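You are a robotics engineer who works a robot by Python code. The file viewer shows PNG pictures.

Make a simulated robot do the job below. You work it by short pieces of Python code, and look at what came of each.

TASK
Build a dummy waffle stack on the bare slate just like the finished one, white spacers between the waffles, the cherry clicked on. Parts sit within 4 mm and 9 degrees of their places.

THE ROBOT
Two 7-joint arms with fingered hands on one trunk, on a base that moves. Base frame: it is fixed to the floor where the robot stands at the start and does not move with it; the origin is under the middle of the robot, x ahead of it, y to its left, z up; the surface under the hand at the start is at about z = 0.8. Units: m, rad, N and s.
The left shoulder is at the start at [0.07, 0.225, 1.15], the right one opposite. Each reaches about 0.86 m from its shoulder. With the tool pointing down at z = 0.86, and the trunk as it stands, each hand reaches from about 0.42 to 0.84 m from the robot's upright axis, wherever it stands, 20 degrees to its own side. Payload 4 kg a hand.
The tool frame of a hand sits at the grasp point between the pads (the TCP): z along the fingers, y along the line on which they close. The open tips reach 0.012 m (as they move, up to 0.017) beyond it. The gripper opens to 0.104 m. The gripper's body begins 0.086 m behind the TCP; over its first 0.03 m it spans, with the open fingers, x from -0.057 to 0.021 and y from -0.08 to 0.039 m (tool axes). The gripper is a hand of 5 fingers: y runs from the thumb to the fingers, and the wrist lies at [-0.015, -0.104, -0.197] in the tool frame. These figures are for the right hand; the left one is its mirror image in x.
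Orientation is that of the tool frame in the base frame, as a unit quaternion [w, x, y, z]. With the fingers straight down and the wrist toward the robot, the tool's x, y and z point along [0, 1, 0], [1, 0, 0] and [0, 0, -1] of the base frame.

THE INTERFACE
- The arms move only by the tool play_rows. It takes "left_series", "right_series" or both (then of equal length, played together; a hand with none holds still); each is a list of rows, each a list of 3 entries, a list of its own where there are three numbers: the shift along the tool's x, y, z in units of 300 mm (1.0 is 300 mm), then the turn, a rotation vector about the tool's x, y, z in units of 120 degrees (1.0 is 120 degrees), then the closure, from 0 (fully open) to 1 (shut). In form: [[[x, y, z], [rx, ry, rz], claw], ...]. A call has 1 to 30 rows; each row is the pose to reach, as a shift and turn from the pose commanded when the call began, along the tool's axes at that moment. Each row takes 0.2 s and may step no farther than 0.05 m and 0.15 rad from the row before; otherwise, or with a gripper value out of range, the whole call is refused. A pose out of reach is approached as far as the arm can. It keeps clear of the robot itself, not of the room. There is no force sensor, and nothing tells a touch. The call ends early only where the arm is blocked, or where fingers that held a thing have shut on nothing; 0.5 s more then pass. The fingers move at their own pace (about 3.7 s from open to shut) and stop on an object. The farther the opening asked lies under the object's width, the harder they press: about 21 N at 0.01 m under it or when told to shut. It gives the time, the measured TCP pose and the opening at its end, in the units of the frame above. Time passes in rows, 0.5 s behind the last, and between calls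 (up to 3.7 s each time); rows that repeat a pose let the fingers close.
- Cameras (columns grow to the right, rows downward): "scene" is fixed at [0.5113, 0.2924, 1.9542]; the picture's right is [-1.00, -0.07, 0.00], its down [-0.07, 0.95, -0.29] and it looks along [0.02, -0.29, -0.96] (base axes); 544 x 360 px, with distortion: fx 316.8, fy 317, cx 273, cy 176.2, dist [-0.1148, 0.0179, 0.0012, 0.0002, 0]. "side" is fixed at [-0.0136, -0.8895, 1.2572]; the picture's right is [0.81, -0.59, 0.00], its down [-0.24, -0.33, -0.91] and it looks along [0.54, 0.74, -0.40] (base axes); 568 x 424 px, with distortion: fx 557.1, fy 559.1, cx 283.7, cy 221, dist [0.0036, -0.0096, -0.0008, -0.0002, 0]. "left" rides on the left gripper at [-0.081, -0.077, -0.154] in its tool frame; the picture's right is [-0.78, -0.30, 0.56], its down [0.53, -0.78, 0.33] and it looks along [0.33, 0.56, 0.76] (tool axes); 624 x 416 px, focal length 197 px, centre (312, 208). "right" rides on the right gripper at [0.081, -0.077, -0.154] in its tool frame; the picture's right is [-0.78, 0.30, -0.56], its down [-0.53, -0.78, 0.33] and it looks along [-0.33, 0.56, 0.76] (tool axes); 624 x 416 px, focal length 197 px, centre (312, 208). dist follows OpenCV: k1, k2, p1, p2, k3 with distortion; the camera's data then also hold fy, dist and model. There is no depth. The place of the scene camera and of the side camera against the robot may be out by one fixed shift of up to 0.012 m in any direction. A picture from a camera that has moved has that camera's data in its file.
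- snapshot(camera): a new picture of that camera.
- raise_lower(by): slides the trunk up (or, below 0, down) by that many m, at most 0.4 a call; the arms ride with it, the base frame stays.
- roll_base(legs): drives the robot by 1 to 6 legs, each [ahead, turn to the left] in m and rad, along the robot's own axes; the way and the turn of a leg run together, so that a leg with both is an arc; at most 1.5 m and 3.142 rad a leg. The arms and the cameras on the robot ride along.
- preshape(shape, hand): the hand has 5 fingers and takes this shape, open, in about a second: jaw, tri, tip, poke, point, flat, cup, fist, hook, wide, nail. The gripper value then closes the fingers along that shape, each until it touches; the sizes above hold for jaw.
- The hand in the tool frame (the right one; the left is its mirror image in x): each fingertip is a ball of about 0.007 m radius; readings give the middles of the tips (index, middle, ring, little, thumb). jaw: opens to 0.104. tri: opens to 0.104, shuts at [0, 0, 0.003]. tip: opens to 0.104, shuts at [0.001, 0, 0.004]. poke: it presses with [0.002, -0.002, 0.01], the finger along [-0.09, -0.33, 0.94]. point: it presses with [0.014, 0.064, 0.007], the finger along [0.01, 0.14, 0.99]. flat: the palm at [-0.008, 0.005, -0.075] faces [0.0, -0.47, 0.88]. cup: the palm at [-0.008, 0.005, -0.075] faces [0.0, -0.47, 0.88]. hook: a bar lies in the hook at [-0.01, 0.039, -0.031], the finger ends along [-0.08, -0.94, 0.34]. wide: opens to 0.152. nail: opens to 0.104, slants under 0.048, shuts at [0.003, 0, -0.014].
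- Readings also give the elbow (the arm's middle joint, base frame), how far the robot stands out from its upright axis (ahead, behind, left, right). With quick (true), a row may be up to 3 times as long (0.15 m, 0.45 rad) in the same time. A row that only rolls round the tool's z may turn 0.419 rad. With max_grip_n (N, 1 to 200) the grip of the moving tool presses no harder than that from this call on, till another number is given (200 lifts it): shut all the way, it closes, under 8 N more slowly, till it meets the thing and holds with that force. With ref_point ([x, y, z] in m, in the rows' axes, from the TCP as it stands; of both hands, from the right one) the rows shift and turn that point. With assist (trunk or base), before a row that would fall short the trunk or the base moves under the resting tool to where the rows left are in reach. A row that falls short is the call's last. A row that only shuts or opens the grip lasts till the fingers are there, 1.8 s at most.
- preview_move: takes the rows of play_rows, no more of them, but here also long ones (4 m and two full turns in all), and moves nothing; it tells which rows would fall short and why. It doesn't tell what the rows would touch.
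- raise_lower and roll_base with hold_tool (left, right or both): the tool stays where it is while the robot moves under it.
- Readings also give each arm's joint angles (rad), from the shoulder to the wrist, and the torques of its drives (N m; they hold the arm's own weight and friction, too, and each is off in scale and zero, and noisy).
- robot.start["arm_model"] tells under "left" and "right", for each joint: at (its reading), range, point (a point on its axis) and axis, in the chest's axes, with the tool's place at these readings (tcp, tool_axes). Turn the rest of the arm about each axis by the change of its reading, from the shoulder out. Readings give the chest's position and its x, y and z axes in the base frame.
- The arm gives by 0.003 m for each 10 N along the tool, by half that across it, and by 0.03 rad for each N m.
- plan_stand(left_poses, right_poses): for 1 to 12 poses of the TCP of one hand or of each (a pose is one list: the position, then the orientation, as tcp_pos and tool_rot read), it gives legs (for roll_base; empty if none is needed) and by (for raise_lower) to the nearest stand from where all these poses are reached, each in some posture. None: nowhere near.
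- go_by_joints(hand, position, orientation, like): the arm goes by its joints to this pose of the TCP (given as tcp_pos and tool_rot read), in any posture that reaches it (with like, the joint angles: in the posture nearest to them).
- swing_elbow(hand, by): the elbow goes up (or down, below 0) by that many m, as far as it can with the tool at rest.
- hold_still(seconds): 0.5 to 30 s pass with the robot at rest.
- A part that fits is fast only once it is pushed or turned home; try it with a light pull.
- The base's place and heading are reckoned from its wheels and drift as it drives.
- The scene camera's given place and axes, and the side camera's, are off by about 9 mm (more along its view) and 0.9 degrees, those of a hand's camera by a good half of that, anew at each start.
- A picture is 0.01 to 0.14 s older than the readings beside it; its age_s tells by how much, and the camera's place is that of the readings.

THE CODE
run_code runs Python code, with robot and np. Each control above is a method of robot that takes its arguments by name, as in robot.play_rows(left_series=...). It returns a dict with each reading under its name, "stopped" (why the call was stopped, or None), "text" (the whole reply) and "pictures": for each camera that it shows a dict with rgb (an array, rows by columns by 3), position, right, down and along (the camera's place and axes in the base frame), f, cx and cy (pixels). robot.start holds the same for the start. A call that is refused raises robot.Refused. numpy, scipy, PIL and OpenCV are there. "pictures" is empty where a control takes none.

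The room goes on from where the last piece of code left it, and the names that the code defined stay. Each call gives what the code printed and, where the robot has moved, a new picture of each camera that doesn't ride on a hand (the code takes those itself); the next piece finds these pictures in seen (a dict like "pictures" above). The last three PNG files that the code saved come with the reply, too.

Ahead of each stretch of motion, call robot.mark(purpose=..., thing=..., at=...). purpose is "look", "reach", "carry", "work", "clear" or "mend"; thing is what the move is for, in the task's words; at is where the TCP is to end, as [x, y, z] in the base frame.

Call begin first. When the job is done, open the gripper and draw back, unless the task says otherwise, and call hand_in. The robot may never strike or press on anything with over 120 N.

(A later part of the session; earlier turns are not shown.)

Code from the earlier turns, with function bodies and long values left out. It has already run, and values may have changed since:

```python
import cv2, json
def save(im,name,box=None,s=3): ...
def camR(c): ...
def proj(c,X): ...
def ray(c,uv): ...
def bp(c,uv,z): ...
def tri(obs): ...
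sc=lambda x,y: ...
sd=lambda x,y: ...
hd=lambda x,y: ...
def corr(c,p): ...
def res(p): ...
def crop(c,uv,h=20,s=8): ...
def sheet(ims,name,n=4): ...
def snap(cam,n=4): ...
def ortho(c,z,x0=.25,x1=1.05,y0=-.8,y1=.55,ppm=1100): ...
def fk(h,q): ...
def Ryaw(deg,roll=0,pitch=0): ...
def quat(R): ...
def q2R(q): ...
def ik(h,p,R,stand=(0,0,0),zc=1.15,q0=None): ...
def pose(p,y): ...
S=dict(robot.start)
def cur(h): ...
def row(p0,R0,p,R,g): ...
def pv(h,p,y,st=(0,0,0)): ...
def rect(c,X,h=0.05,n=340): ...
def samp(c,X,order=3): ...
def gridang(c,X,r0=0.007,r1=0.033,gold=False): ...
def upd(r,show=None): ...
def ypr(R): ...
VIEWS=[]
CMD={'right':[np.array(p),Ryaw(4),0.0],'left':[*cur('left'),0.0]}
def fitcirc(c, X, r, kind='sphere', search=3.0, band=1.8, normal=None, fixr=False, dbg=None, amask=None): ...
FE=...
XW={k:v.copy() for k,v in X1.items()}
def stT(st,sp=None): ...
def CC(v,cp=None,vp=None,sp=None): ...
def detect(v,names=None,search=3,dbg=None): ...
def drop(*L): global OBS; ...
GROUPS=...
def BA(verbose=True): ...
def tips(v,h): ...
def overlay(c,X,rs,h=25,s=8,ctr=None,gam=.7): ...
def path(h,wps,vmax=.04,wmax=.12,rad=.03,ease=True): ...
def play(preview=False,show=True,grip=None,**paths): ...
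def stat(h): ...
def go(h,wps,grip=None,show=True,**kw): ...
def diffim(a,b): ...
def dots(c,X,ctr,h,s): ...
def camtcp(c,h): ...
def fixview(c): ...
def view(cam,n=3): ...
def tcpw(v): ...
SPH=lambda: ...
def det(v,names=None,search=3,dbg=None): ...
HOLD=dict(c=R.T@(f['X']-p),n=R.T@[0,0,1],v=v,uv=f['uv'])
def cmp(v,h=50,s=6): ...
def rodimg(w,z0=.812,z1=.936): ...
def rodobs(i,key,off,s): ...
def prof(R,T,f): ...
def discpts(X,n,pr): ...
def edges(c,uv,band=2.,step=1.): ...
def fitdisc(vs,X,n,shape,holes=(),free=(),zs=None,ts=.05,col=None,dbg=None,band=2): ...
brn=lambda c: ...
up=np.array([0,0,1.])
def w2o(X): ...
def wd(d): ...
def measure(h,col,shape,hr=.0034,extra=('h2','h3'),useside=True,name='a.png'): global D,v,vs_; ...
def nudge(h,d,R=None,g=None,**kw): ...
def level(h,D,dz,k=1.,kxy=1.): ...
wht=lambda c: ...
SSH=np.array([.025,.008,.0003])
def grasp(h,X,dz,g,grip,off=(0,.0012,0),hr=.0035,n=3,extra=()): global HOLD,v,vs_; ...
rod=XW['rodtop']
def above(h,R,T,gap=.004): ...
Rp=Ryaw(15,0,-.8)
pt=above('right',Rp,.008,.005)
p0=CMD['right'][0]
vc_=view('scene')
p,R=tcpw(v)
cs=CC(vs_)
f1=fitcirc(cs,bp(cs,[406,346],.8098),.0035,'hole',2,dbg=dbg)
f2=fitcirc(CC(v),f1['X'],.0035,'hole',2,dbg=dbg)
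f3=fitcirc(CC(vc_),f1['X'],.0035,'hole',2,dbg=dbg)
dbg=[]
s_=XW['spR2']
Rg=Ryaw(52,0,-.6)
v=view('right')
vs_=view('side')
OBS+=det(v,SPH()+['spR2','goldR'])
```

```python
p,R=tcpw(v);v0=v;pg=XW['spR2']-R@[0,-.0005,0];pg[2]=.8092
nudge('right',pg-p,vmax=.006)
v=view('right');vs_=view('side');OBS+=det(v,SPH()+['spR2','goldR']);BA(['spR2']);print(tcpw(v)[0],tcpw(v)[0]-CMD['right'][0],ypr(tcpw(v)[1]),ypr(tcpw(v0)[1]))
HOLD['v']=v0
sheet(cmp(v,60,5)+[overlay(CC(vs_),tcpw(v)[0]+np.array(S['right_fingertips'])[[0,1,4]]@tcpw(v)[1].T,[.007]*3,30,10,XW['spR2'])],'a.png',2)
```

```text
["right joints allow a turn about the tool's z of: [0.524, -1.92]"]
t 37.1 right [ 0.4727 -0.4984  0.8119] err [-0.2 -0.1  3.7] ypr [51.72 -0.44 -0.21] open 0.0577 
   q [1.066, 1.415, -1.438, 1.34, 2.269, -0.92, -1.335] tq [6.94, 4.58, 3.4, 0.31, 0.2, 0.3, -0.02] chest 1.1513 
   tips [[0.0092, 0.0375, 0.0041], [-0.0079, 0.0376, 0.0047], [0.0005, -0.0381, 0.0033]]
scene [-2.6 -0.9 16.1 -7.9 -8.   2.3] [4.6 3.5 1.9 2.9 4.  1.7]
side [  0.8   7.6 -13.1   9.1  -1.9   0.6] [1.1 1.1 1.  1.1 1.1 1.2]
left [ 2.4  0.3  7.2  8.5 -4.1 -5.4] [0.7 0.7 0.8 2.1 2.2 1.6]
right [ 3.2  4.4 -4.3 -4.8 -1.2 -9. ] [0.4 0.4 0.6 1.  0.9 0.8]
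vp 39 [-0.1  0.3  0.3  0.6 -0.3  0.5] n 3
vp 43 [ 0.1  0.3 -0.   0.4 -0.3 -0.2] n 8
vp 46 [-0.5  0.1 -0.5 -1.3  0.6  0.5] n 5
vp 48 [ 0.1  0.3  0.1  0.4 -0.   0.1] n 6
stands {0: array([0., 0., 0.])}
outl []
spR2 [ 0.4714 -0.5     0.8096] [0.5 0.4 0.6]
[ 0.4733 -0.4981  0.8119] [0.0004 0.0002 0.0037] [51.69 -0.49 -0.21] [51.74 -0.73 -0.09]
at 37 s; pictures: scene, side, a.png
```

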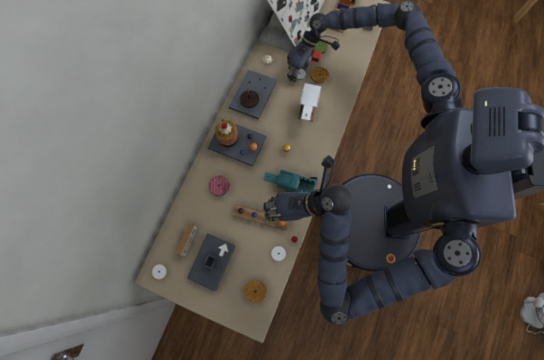

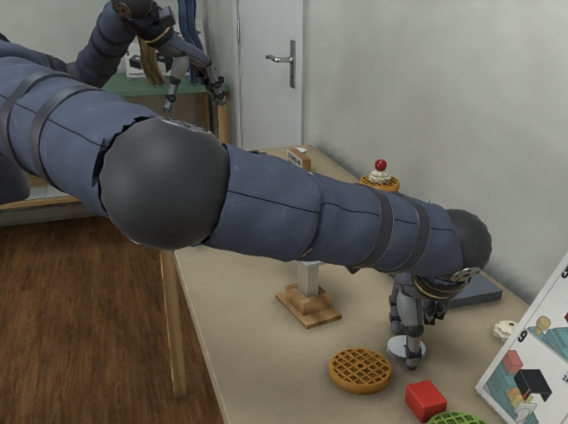

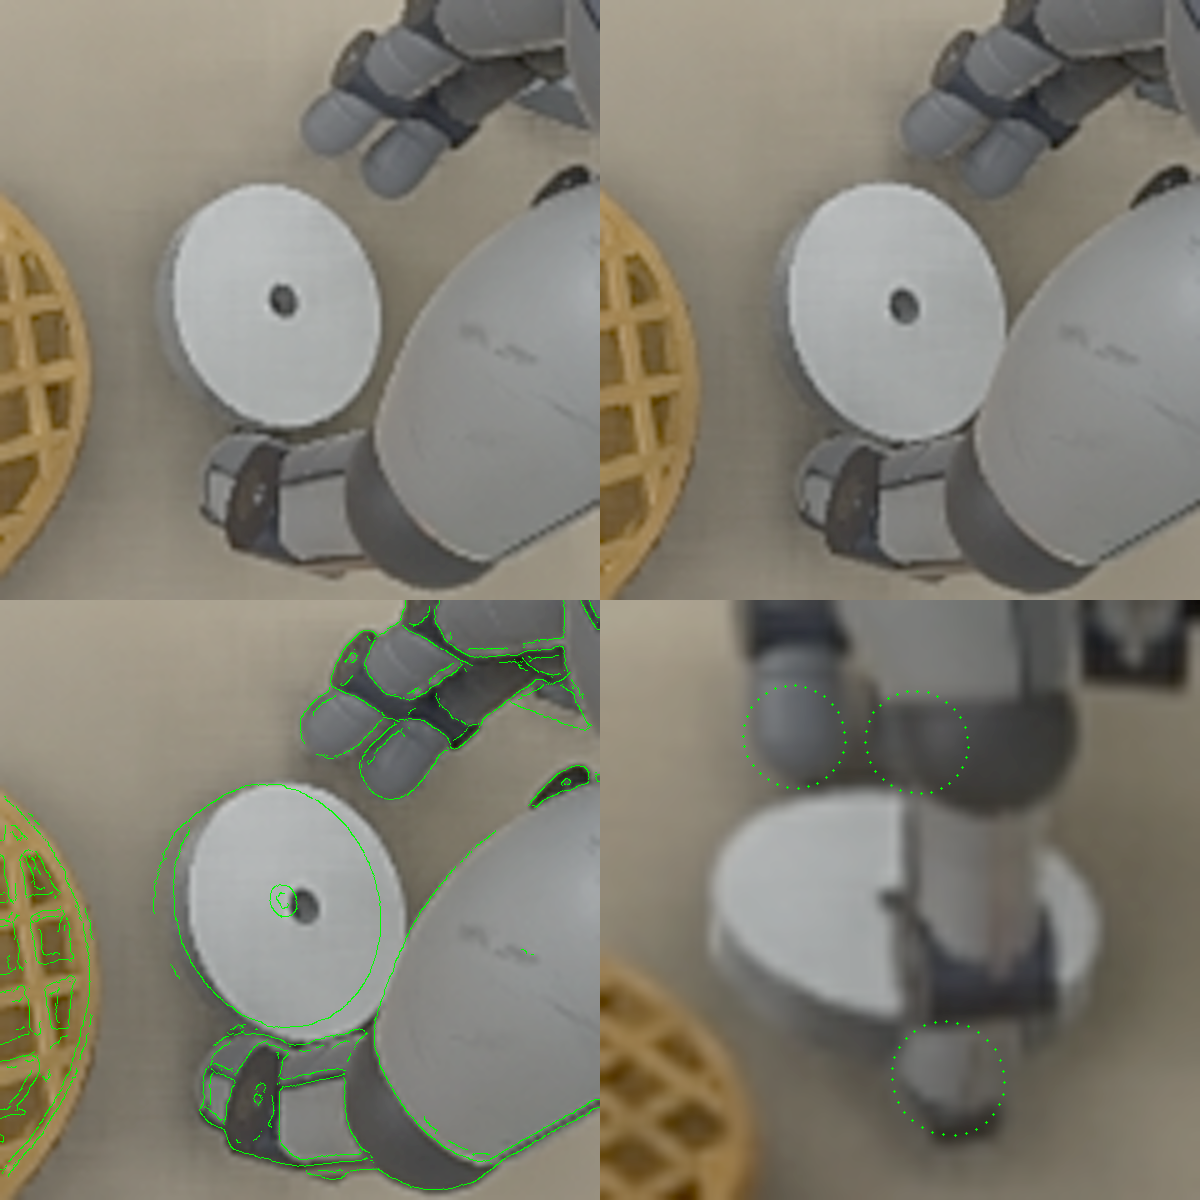

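```python
FE.pop('spR2')
p0,R0,g0=CMD['right'];tg=p0+[0,0,.0014]
play(right=[(tg,R0,g0),(tg,R0,1.0)],grip=5)
def hold(h,X,hr=.0035,extra=()):
    global v,vs_,HOLD
    v=view(h);vs_=view('side');OBS.extend(det(v,SPH()+list(extra)));BA(False);p,R=tcpw(v);c=CC(v)
    f=fitcirc(c,X,hr,'hole',4);HOLD=dict(c=R.T@(f['X']-p),n=R.T@up,v=v,uv=f['uv']);print('tcp',p,'moved',((f['X']-X)*1e3).round(1),'in hand',HOLD['c'],f['r'],f['inl'])
hold('right',XW['spR2'],extra=['goldR'])
sheet([crop(v,(312,240),50,6),crop(VIEWS[39],(312,240),50,6),crop(vs_,proj(CC(vs_),XW['spR2'])[0],30,10)],'a.png',3)
```

```text
["right joints allow a turn about the tool's z of: [0.524, -2.094]"]
t 39.4 right [ 0.473  -0.4981  0.8121] err [0.1 0.2 2.5] ypr [51.72 -0.47 -0.32] open 0.0403 
   q [1.066, 1.417, -1.438, 1.344, 2.267, -0.92, -1.335] tq [7.42, 4.57, 3.85, 0.69, 0.41, 0.16, 0.07] chest 1.1512 
   tips [[0.0076, 0.0202, 0.0036], [-0.0081, 0.0209, 0.0038], [-0.0011, -0.0364, 0.0033]]
tcp [ 0.4729 -0.4979  0.8121] moved [-2.6 -4.   0. ] in hand [-0.0005 -0.0073  0.0025] 0.0035172793657925936 1.0
at 39 s; pictures: scene, side, a.png
```

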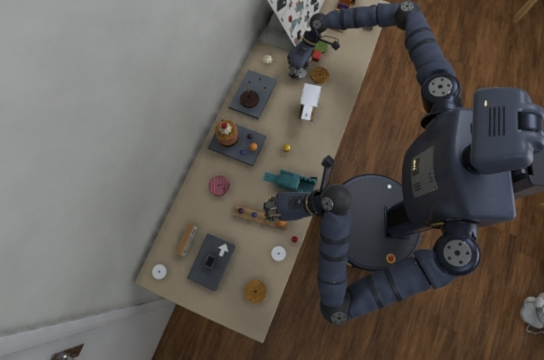

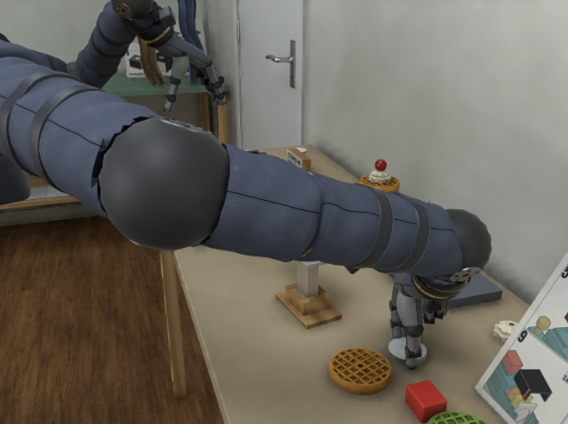

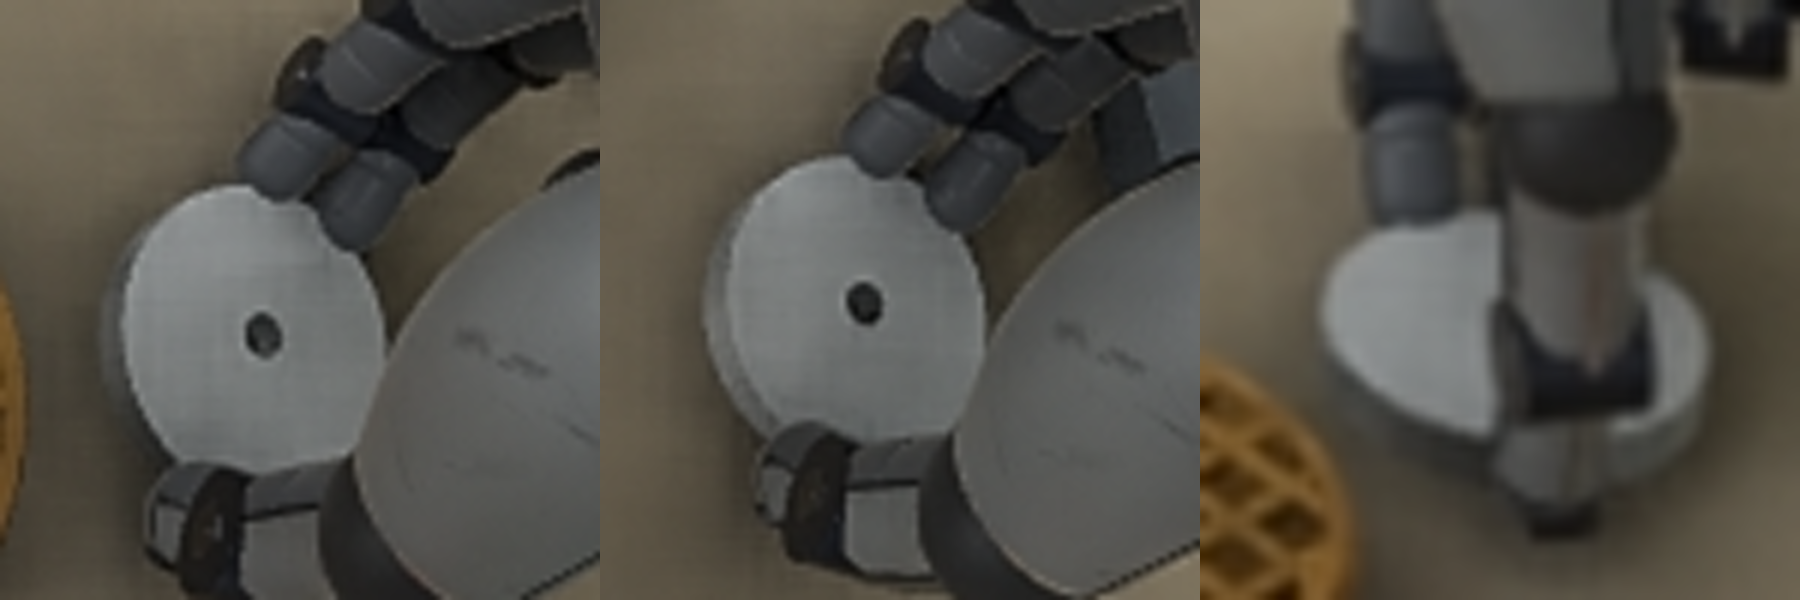

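```python
p0,R0,g0=CMD['right'];Rg=Ryaw(52,0,.7)
play(right=[(p0+[0,0,-.0004],Rg,1.0)])
vA=v;Xs=tcpw(v)[0]+tcpw(v)[1]@HOLD['c']
hold('right',Xs,extra=['goldR']);print(ypr(tcpw(v)[1]));vB=v
nudge('right',[0,0,.016],vmax=.004)
v=view('right');vs_=view('side');OBS+=det(v,SPH()+['goldR']);BA(False)
p,R=tcpw(v);f=fitcirc(CC(v),p+R@HOLD['c'],.0035,'hole',6);dbg=[]
d=fitdisc([v,vs_],f['X'],up,SSH,[(v,f['uv'])],col=wht,dbg=dbg,ts=.2);print('in hand',R.T@(d['X']-p),R.T@(f['X']-p),np.degrees(d['n'][:2]),d['sg'])
sheet([crop(w,(312,240),50,6) for w in(vA,vB,v)]+dbg,'a.png',3)
```

```text
["right joints allow a turn about the tool's z of: [0.524, -2.094]"]
t 40.0 right [ 0.4734 -0.4977  0.812 ] err [0.5 0.6 2.8] ypr [51.57  0.36 -0.  ] open 0.0403 
   q [1.075, 1.412, -1.44, 1.346, 2.241, -0.927, -1.307] tq [7.03, 4.5, 4.54, -0.01, 0.35, 0.25, -0.02] chest 1.1512 
   tips [[0.0076, 0.0202, 0.0036], [-0.0081, 0.0209, 0.0038], [0.0008, -0.0367, 0.0028]]
tcp [ 0.4733 -0.4976  0.8115] moved [-0.   0.2  0. ] in hand [-0.0002 -0.0076  0.002 ] 0.003530015198600471 1.0
[51.69  0.44 -0.03]
["right joints allow a turn about the tool's z of: [0.698, -2.094]"]
t 42.1 right [ 0.4749 -0.4983  0.8266] err [ 2.  -0.   1.4] ypr [51.57  0.55  0.17] open 0.0398 
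   q [1.098, 1.426, -1.422, 1.365, 2.215, -0.956, -1.272] tq [9.18, 5.78, 6.13, 0.25, 0.78, 0.26, 0.06] chest 1.1509 
   tips [[0.0096, 0.0213, 0.0051], [-0.0081, 0.0209, 0.0038], [-0.0002, -0.0375, 0.0033]]
in hand [-0.0005 -0.0069  0.0033] [-0.0001 -0.0075  0.002 ] [ 1.8503 -1.6847] [ 0.25  0.14  0.37  9.79 15.87  0.    0.    0.  ]
at 42 s; pictures: scene, side, a.png
```

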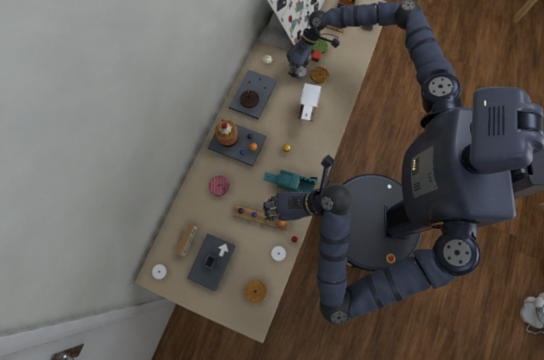

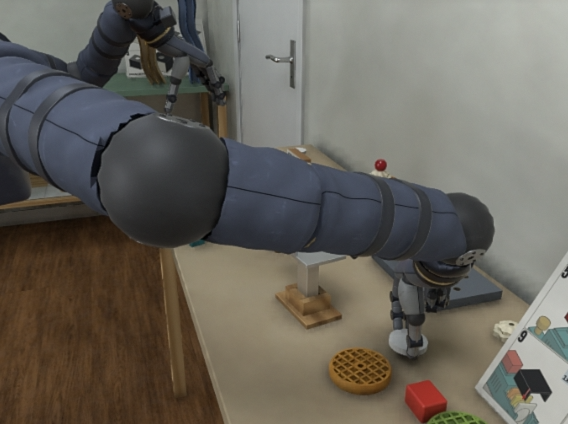

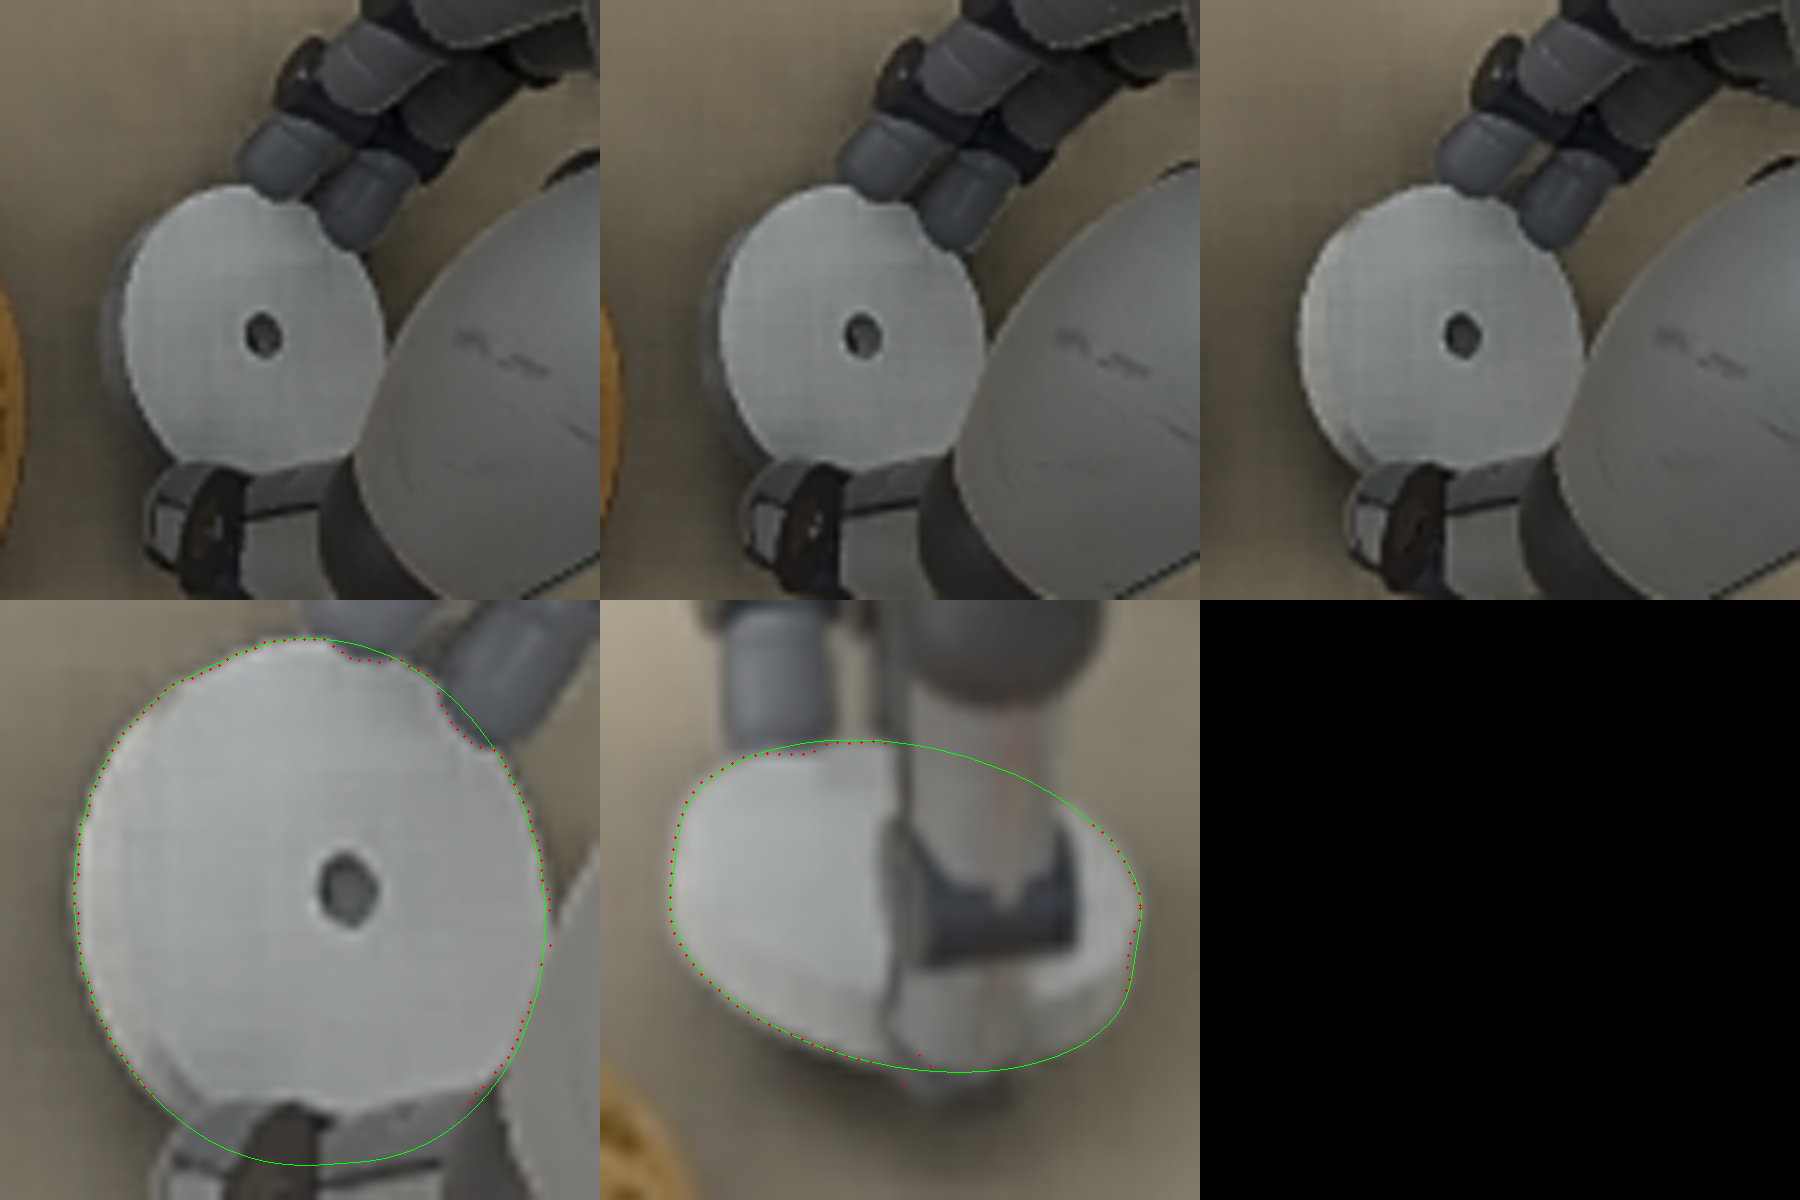

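```python
robot.mark(purpose='carry',thing='white spacer',at=[rod[0],rod[1],0.862])
vC=v
go('right',[([.54,-.455,.915],Ryaw(38,0,.7),None)],vmax=.018)
v=view('right');OBS+=det(v,SPH()+['th']);BA(False)
p,R=tcpw(v);f=fitcirc(CC(v),p+R@HOLD['c'],.0035,'hole',6);print(f['uv']-HOLD['uv'])
sheet(cmp(v),'a.png',3)
```

```text
["right joints allow a turn about the tool's z of: [3.665, -2.094]"]
t 44.2 right [ 0.5405 -0.4558  0.9142] err [ 0.5 -0.8 -0.8] ypr [38.05  0.72  0.16] open 0.0399 
   q [1.384, 1.353, -1.459, 1.459, 1.929, -0.977, -0.689] tq [11.47, 1.11, 6.71, 0.7, 0.51, 0.5, 0.08] chest 1.1512 
   tips [[0.0096, 0.0213, 0.0051], [-0.0084, 0.021, 0.004], [-0.0002, -0.0375, 0.0033]]
[ 0.0436 -0.0606]
at 44 s; pictures: scene, side, a.png
```

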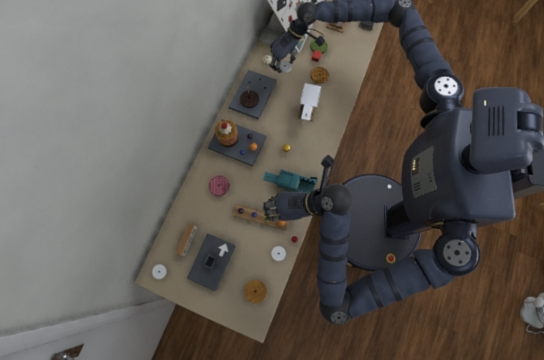

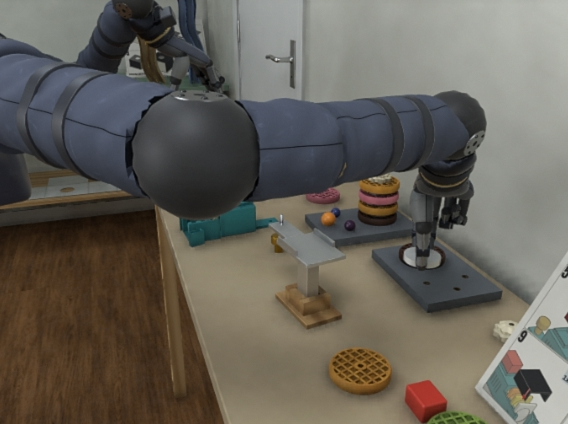

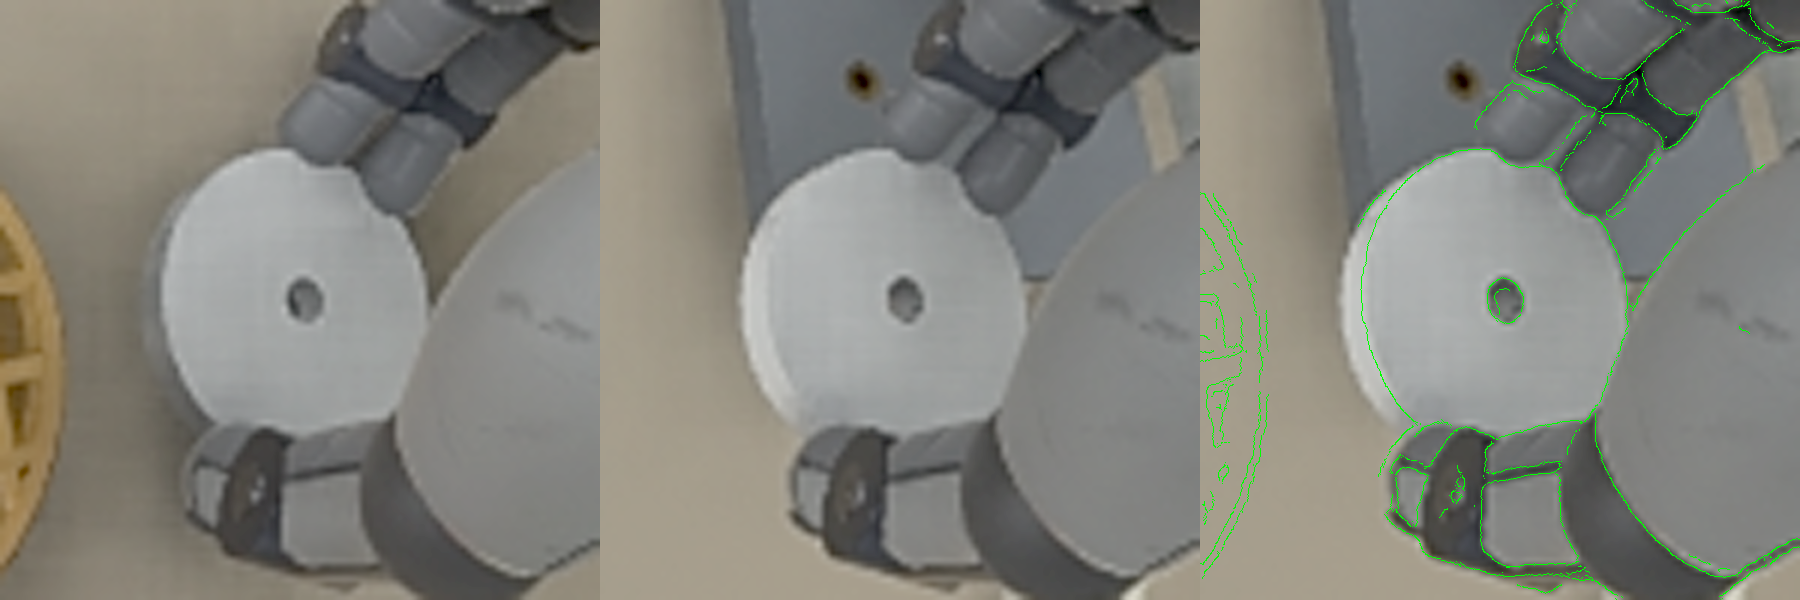

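```python
Rp=Ryaw(15,0,.5);pt=above('right',Rp,.008,.005)
go('right',[([.6,-.405,.962],Ryaw(26,0,.5),None),(pt+[0,0,.02],Rp,None),(pt,Rp,None)],vmax=.022,rad=.016)
D=measure('right',Any(lambda c:c.sum(1)>230),SSH,.0035,extra=('h2','h3','th'))
```

```text
["right joints allow a turn about the tool's z of: [2.269, -1.047]"]
t 47.1 right [ 0.6775 -0.3507  0.9413] err [ 3.5  1.  -1.5] ypr [15.21  0.3   0.2 ] open 0.0399 
   q [1.508, 0.93, -1.508, 1.271, 1.48, -0.934, 0.091] tq [17.2, 0.07, 6.58, 0.81, 0.07, 0.73, 0.1] chest 1.1523 
   tips [[0.0096, 0.0213, 0.0051], [-0.0084, 0.021, 0.004], [-0.0002, -0.0375, 0.0033]]
Traceback (most recent call last):
  File "code45", line 4, in <module>
    D=measure('right',Any(lambda c:c.sum(1)>230),SSH,.0035,extra=('h2','h3','th'))
                      ^^^
NameError: name 'Any' is not defined
at 47 s; pictures: scene, side
```

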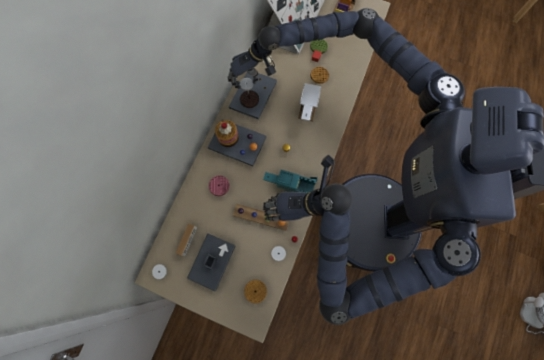

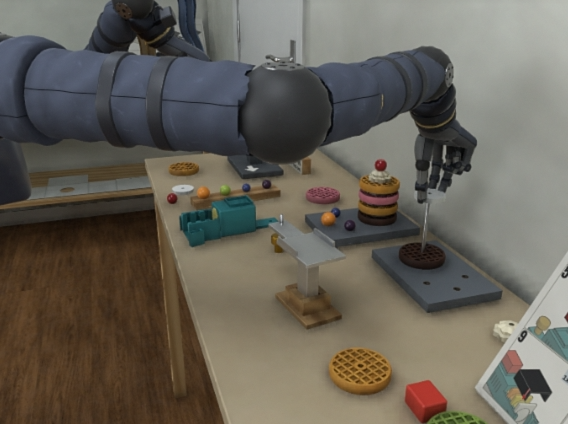

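```python
class Any:
    def __init__(s,f): s.f=f;s.k=0
    def __call__(s,c):
        s.k+=1;return s.f(c) if s.k%2 else np.zeros(len(c),bool)
WH=lambda:Any(lambda c:c.sum(1)>230)
D=measure('right',WH(),SSH,.0035,extra=('h2','h3','th'))
save(v['rgb'],'b.png',None,2)
```

```text
n lm 4 tcp-cmd [ 3.   0.8 -2.3] hole shift px [ 0.03 -0.1 ]
bottom-rodtop: hand [3.08 0.76 2.64] both [3.79 0.59 1.01] tilt [ 0.  -1.7] sg [0.24 0.15 0.44]
at 47 s; pictures: a.png, b.png
```

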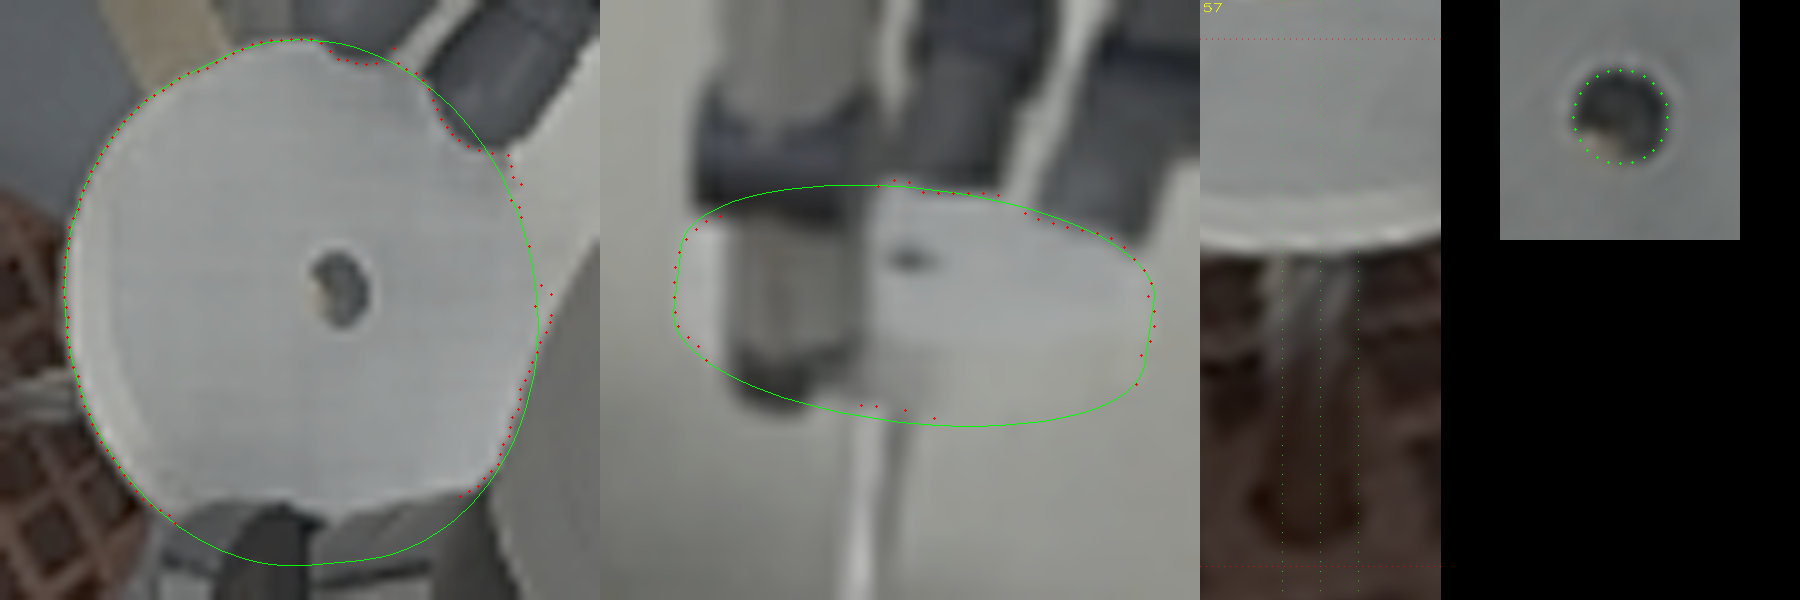

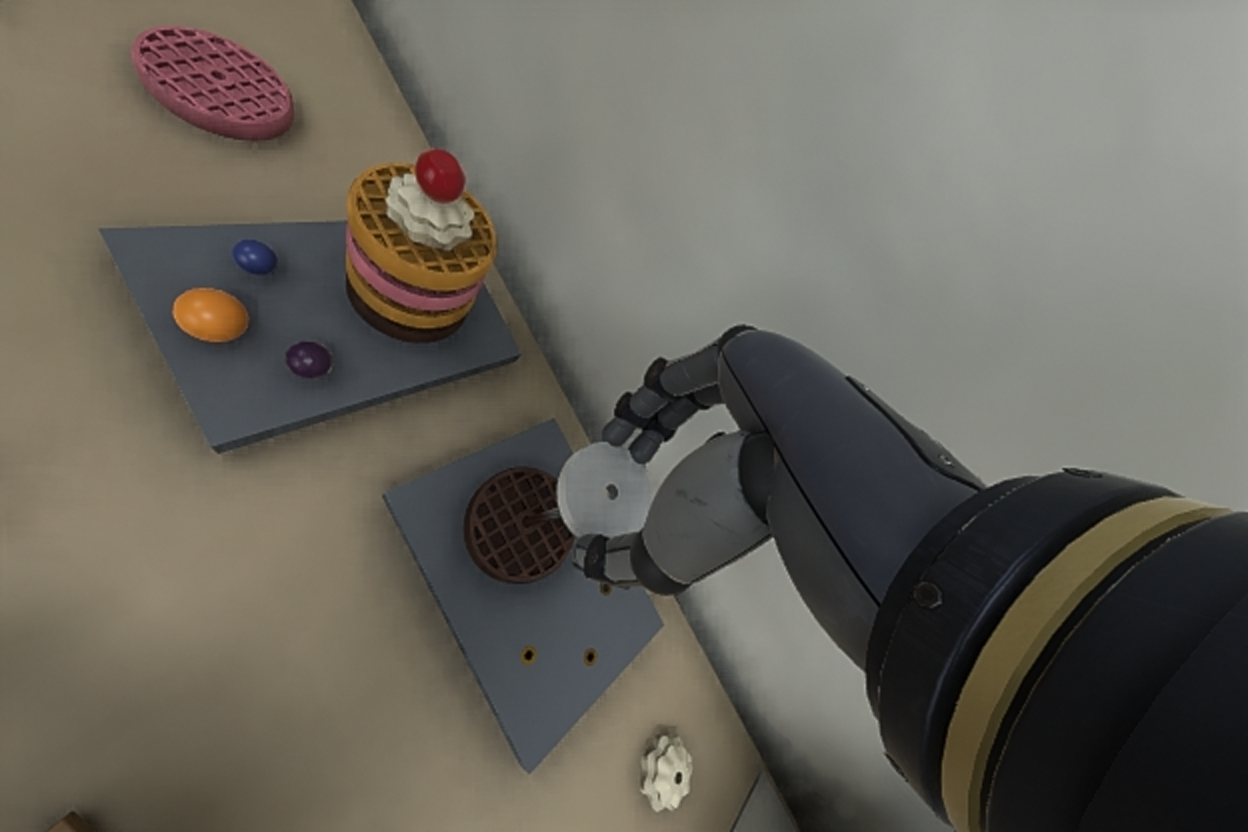

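```python
_fitcirc=fitcirc
def fitring(c,X,dbg=None):
    X=np.array(X,float);uv=proj(c,X)[0];H,W=c['rgb'].shape[:2]
    if not(8<uv[0]<W-8 and 8<uv[1]<H-8): return None
    g=np.arange(-48,49)*.00025;a,b=np.meshgrid(g,g);r=np.hypot(a,b);X0_=X.copy()
    for it in range(4):
        im=samp(c,X+np.c_[-b.ravel(),-a.ravel(),0*a.ravel()]).reshape(97,97,3);B=im[...,2];ann=(r>.008)&(r<.0105)
        A=np.stack([a*0+1,a,b],-1);co=np.linalg.lstsq(A[ann],B[ann],rcond=None)[0];bg=A@co;q=1-B/bg
        lev=np.percentile(q[(r>.003)&(r<.0042)],15);w=np.clip((q/max(lev,.1)-.2)/.6,0,1)*(r<.0078)
        if w.sum()<10: return None
        X=X+np.array([-(w*b).sum(),-(w*a).sum(),0])/w.sum()
    rr=np.sqrt(w.sum()/np.pi)*.00025
    if dbg is not None:
        o=cv2.resize(np.clip(im,0,255).astype(np.uint8),(240,240));cv2.circle(o,(120,120),int(rr/.00025*240/97),(0,255,0),1);dbg.append(o)
    good=q[ann].std()<.06 and np.linalg.norm(X-X0_)<.005
    return dict(X=X,uv=proj(c,X)[0],r=rr,inl=1. if good else 0.,g=10,px=.001)
def fitcirc(c,X,r,kind='sphere',*a,**k):
    return fitring(c,X,k.get('dbg')) if kind=='ring' else _fitcirc(c,X,r,kind,*a,**k)
HS=['h1','h2','h3'];dbg=[]
for i in (22,25,27,29,31,43,57):
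    drop(*[(i,k) for k in HS]);OBS+=det(VIEWS[i],HS,dbg=dbg)
drop(*[(57,k) for k in SPH()]);OBS+=det(v,SPH()+['cream','pink'],search=5,dbg=dbg)
BA(['rodtop','h1','h2','h3','cream']);sheet(dbg,'a.png',7)
def remeasure(col,shape,hr=.0035,sidehole=False,useside=True,name='a.png'):
    global D
    d1=[];p,R=tcpw(v);Xh=p+R@HOLD['c'];n=R@HOLD['n'];f=fitcirc(CC(v),Xh,hr,'hole',1.5,normal=-n,dbg=d1);dbg=[];hs=[(v,f['uv'])];rod=XW['rodtop']
    if sidehole:
        f2=fitcirc(CC(vs_),f['X'],hr,'hole',1,dbg=d1);hs.append((vs_,f2['uv']));X,e=tri([(CC(w),u) for w,u in hs]);print('tri',((X-n*shape[1]-rod)*1e3).round(2),e)
    D=fitdisc([v,vs_] if useside else [v],Xh,n,shape,hs,col=col,dbg=dbg,zs=None if useside or sidehole else .0005)
    D['B']=D['X']-D['n']*shape[1];D['Bh']=f['X']-n*shape[1]
    print('n lm',sum(o['v']==v['id'] for o in OBS),'tcp-cmd',((w2o(p)-CMD[v['cam']][0])*1e3).round(1),'hole shift px',(f['uv']-HOLD['uv']).round(2))
    print('bottom-rodtop: hand',((D['Bh']-rod)*1e3).round(2),'both',((D['B']-rod)*1e3).round(2),'tilt',np.degrees(D['n'][:2]).round(1),'sg',D['sg'][:3])
    r_=rodimg(v)[0];pad=np.zeros((600,600,3),np.uint8);pad[:,:241]=cv2.resize(r_,(241,600),interpolation=cv2.INTER_AREA)
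    for j,o in enumerate(d1): pad[250*j:250*j+240,300:540]=o
    sheet(dbg+[pad],name,3);return D
def measure(h,col,shape,hr=.0035,extra=('h1','h2','h3','th','cream'),**k):
    global v,vs_
    v=view(h);vs_=view('side');OBS.extend(det(v,SPH()+[e for e in extra if e in FE],search=4));RES=BA(False)
    print('res',[(o['k'],np.round(RES[v['id']][j]*o['s'],1).tolist()) for j,o in enumerate([o for o in OBS if o['v']==v['id']])])
    return remeasure(col,shape,hr,**k)
D=remeasure(WH(),SSH,sidehole=True,name='b.png')
```

```text
scene [-2.6 -1.  16.5 -8.  -8.2  1.4] [4.6 3.5 1.9 2.9 4.  1.6]
side [  1.4   7.5 -13.    9.   -2.3  -0.1] [1.  1.  1.  1.1 1.  1.1]
left [ 2.4  0.2  7.5  8.  -4.1 -6.2] [0.7 0.7 0.8 2.  2.1 1.6]
right [  3.4   4.4  -3.8  -4.5  -1.4 -10. ] [0.4 0.4 0.5 0.8 0.9 0.7]
vp 52 [-0.   0.3 -0.2 -0.9  0.4  0. ] n 4
vp 54 [-0.9  0.2 -0.5 -1.5  0.5  1.1] n 5
vp 56 [-0.4 -0.  -0.4 -1.1  1.   1. ] n 5
vp 57 [-0.3 -0.5  0.  -0.8  0.3  0.3] n 8
stands {0: array([0., 0., 0.])}
outl []
rodtop [ 0.667  -0.3539  0.9279] [0.4 0.3 1.6]
h1 [ 0.6106 -0.4139  0.8187] [0.4 0.3 0.6]
h2 [ 0.6342 -0.4535  0.8187] [0.4 0.4 0.6]
h3 [ 0.6768 -0.4361  0.8187] [0.5 0.4 0.6]
cream [ 0.6138 -0.5612  0.8209] [0.5 0.5 0.7]
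tri [3.23 0.49 2.1 ] [array([-0.2,  0. ]), array([ 0.1, -0.1])]
n lm 8 tcp-cmd [ 2.9  0.7 -2.1] hole shift px [ 0.03 -0.1 ]
bottom-rodtop: hand [2.98 0.63 2.91] both [3.26 0.57 1.87] tilt [ 0.8 -1.2] sg [0.18 0.12 0.26]
at 47 s; pictures: a.png, b.png
```

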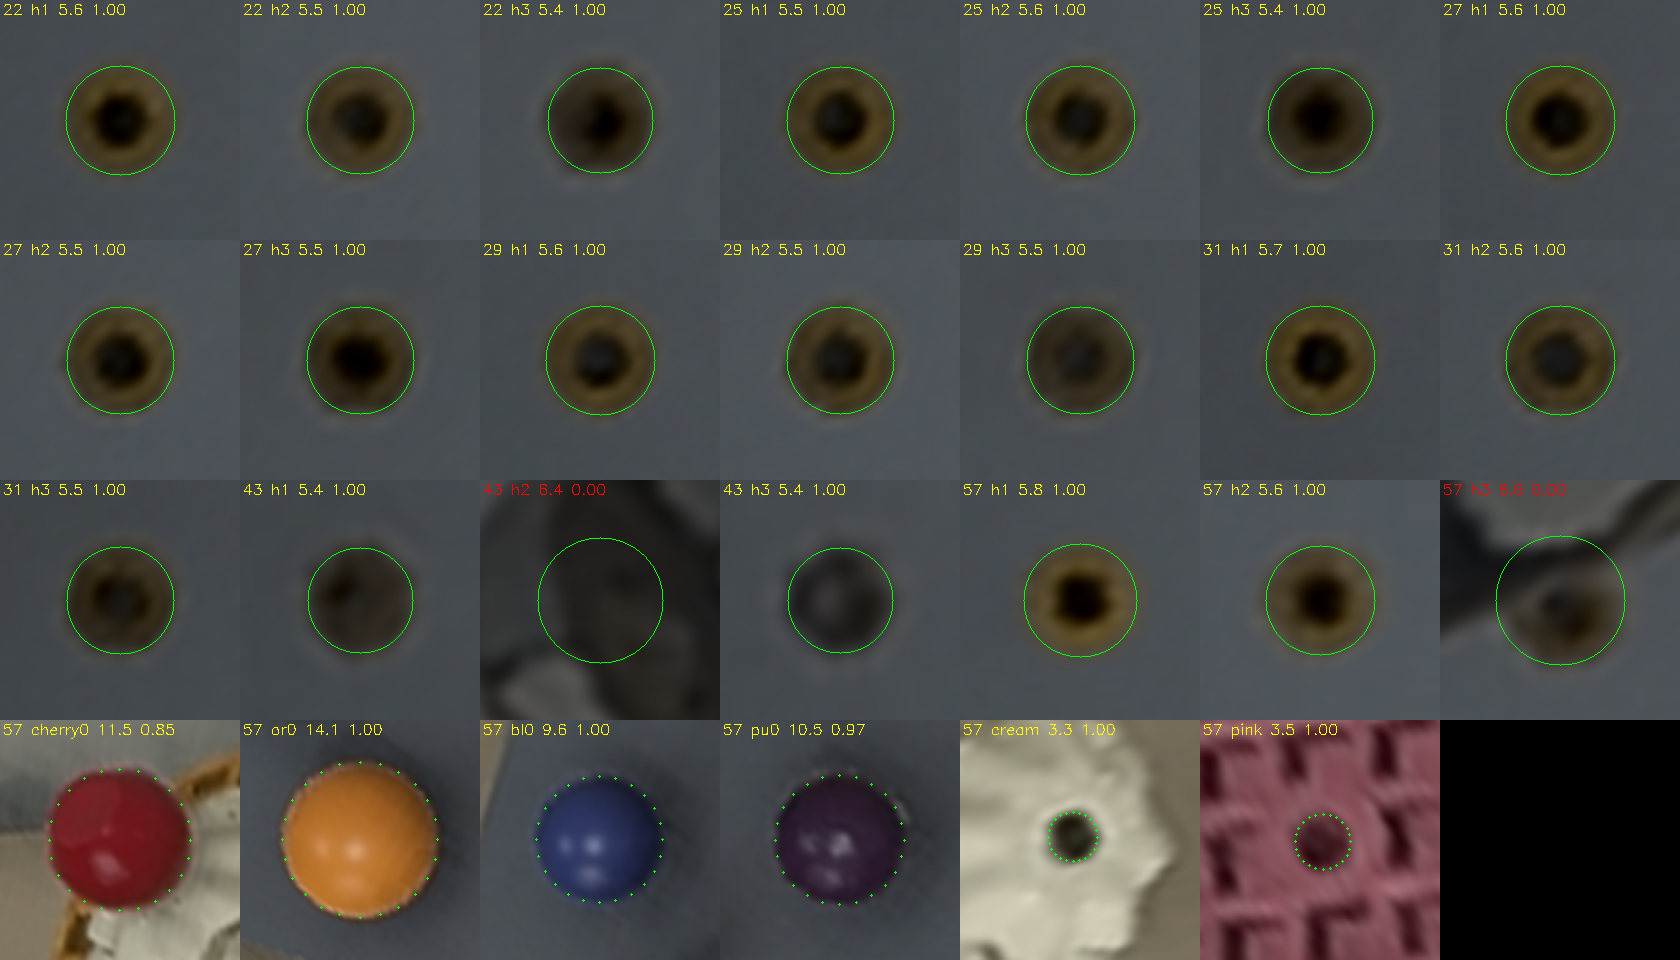

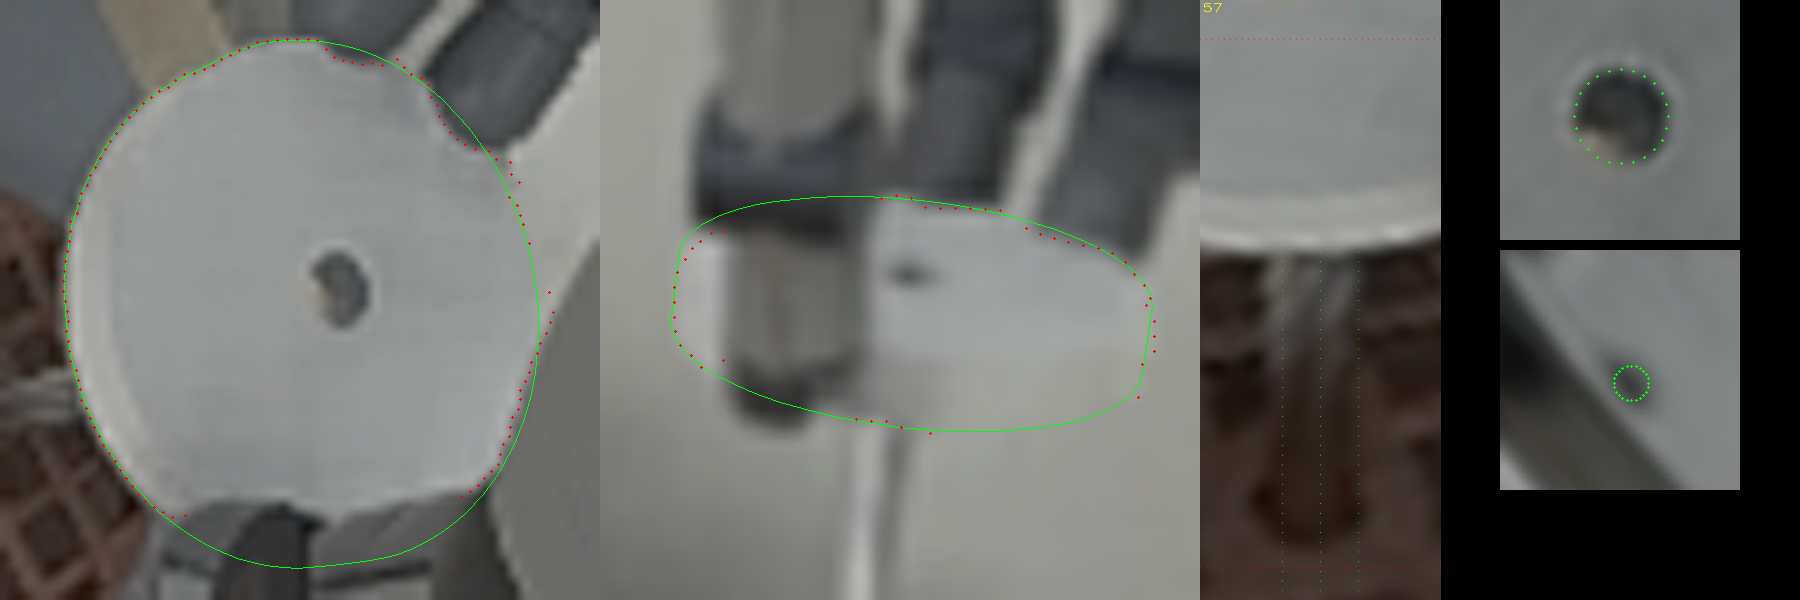

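```python
rodobs(57,'rodbase',-.58,.1);BA(['rodtop'])
D=remeasure(WH(),SSH,sidehole=True,name='b.png')
sheet([rodimg(VIEWS[i])[0] for i in (22,25,38,37,43,46,57)],'c.png',7)
e=(D['B']+D['Bh'])/2-XW['rodtop']
nudge('right',[-e[0],-e[1],-.0005])
D=measure('right',WH(),SSH,sidehole=True)
```

```text
scene [-3.  -0.8 16.5 -7.9 -7.8  1.2] [4.6 3.5 1.9 2.9 4.  1.6]
side [  1.6   7.4 -13.    8.8  -2.4   0.1] [1.  1.  1.  1.1 1.  1.1]
left [ 2.7  0.1  7.4  7.6 -4.8 -6.5] [0.7 0.7 0.8 2.  2.1 1.6]
right [  3.4   4.3  -3.8  -4.6  -1.6 -10.1] [0.4 0.4 0.5 0.8 0.9 0.7]
vp 52 [ 0.   0.3 -0.2 -0.9  0.4  0. ] n 4
vp 54 [-0.9  0.2 -0.5 -1.5  0.5  1. ] n 5
vp 56 [-0.4 -0.1 -0.5 -1.1  1.   1. ] n 5
vp 57 [-0.4 -0.6  0.1 -0.7  0.2  0.2] n 9
stands {0: array([0., 0., 0.])}
outl []
rodtop [ 0.6673 -0.3538  0.9277] [0.4 0.3 1.6]
tri [2.91 0.26 2.28] [array([-0.2,  0.1]), array([ 0.1, -0.1])]
n lm 9 tcp-cmd [ 2.9  0.6 -2. ] hole shift px [ 0.03 -0.1 ]
bottom-rodtop: hand [2.65 0.39 3.13] both [2.94 0.31 2.05] tilt [ 0.9 -1.2] sg [0.19 0.12 0.26]
["right joints allow a turn about the tool's z of: [2.269, -1.047]"]
t 47.8 right [ 0.6733 -0.3517  0.9419] err [ 2.1  0.3 -0.4] ypr [15.11  0.3   0.2 ] open 0.0399 
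   q [1.506, 0.942, -1.508, 1.29, 1.475, -0.934, 0.101] tq [17.23, -1.28, 6.76, 0.41, 0.24, 0.66, 0.02] chest 1.1523 
   tips [[0.0096, 0.0213, 0.0051], [-0.0084, 0.021, 0.004], [-0.0002, -0.0375, 0.0033]]
res [('cherry0', [-0.2, 0.0]), ('or0', [-0.0, -0.0]), ('bl0', [-0.0, 0.1]), ('pu0', [0.0, -0.1]), ('h1', [-0.1, -0.2]), ('h2', [-0.1, -0.0]), ('cream', [-0.1, -0.0])]
tri [-0.7  -0.03  2.29] [array([-0.1,  0. ]), array([ 0.1, -0. ])]
n lm 7 tcp-cmd [ 1.9  0.6 -1.1] hole shift px [ 0.04 -0.12]
bottom-rodtop: hand [-1.22  0.28  3.42] both [-0.82  0.12  2.19] tilt [ 0.6 -0.8] sg [0.17 0.12 0.25]
at 48 s; pictures: scene, side, b.png, c.png, a.png
```

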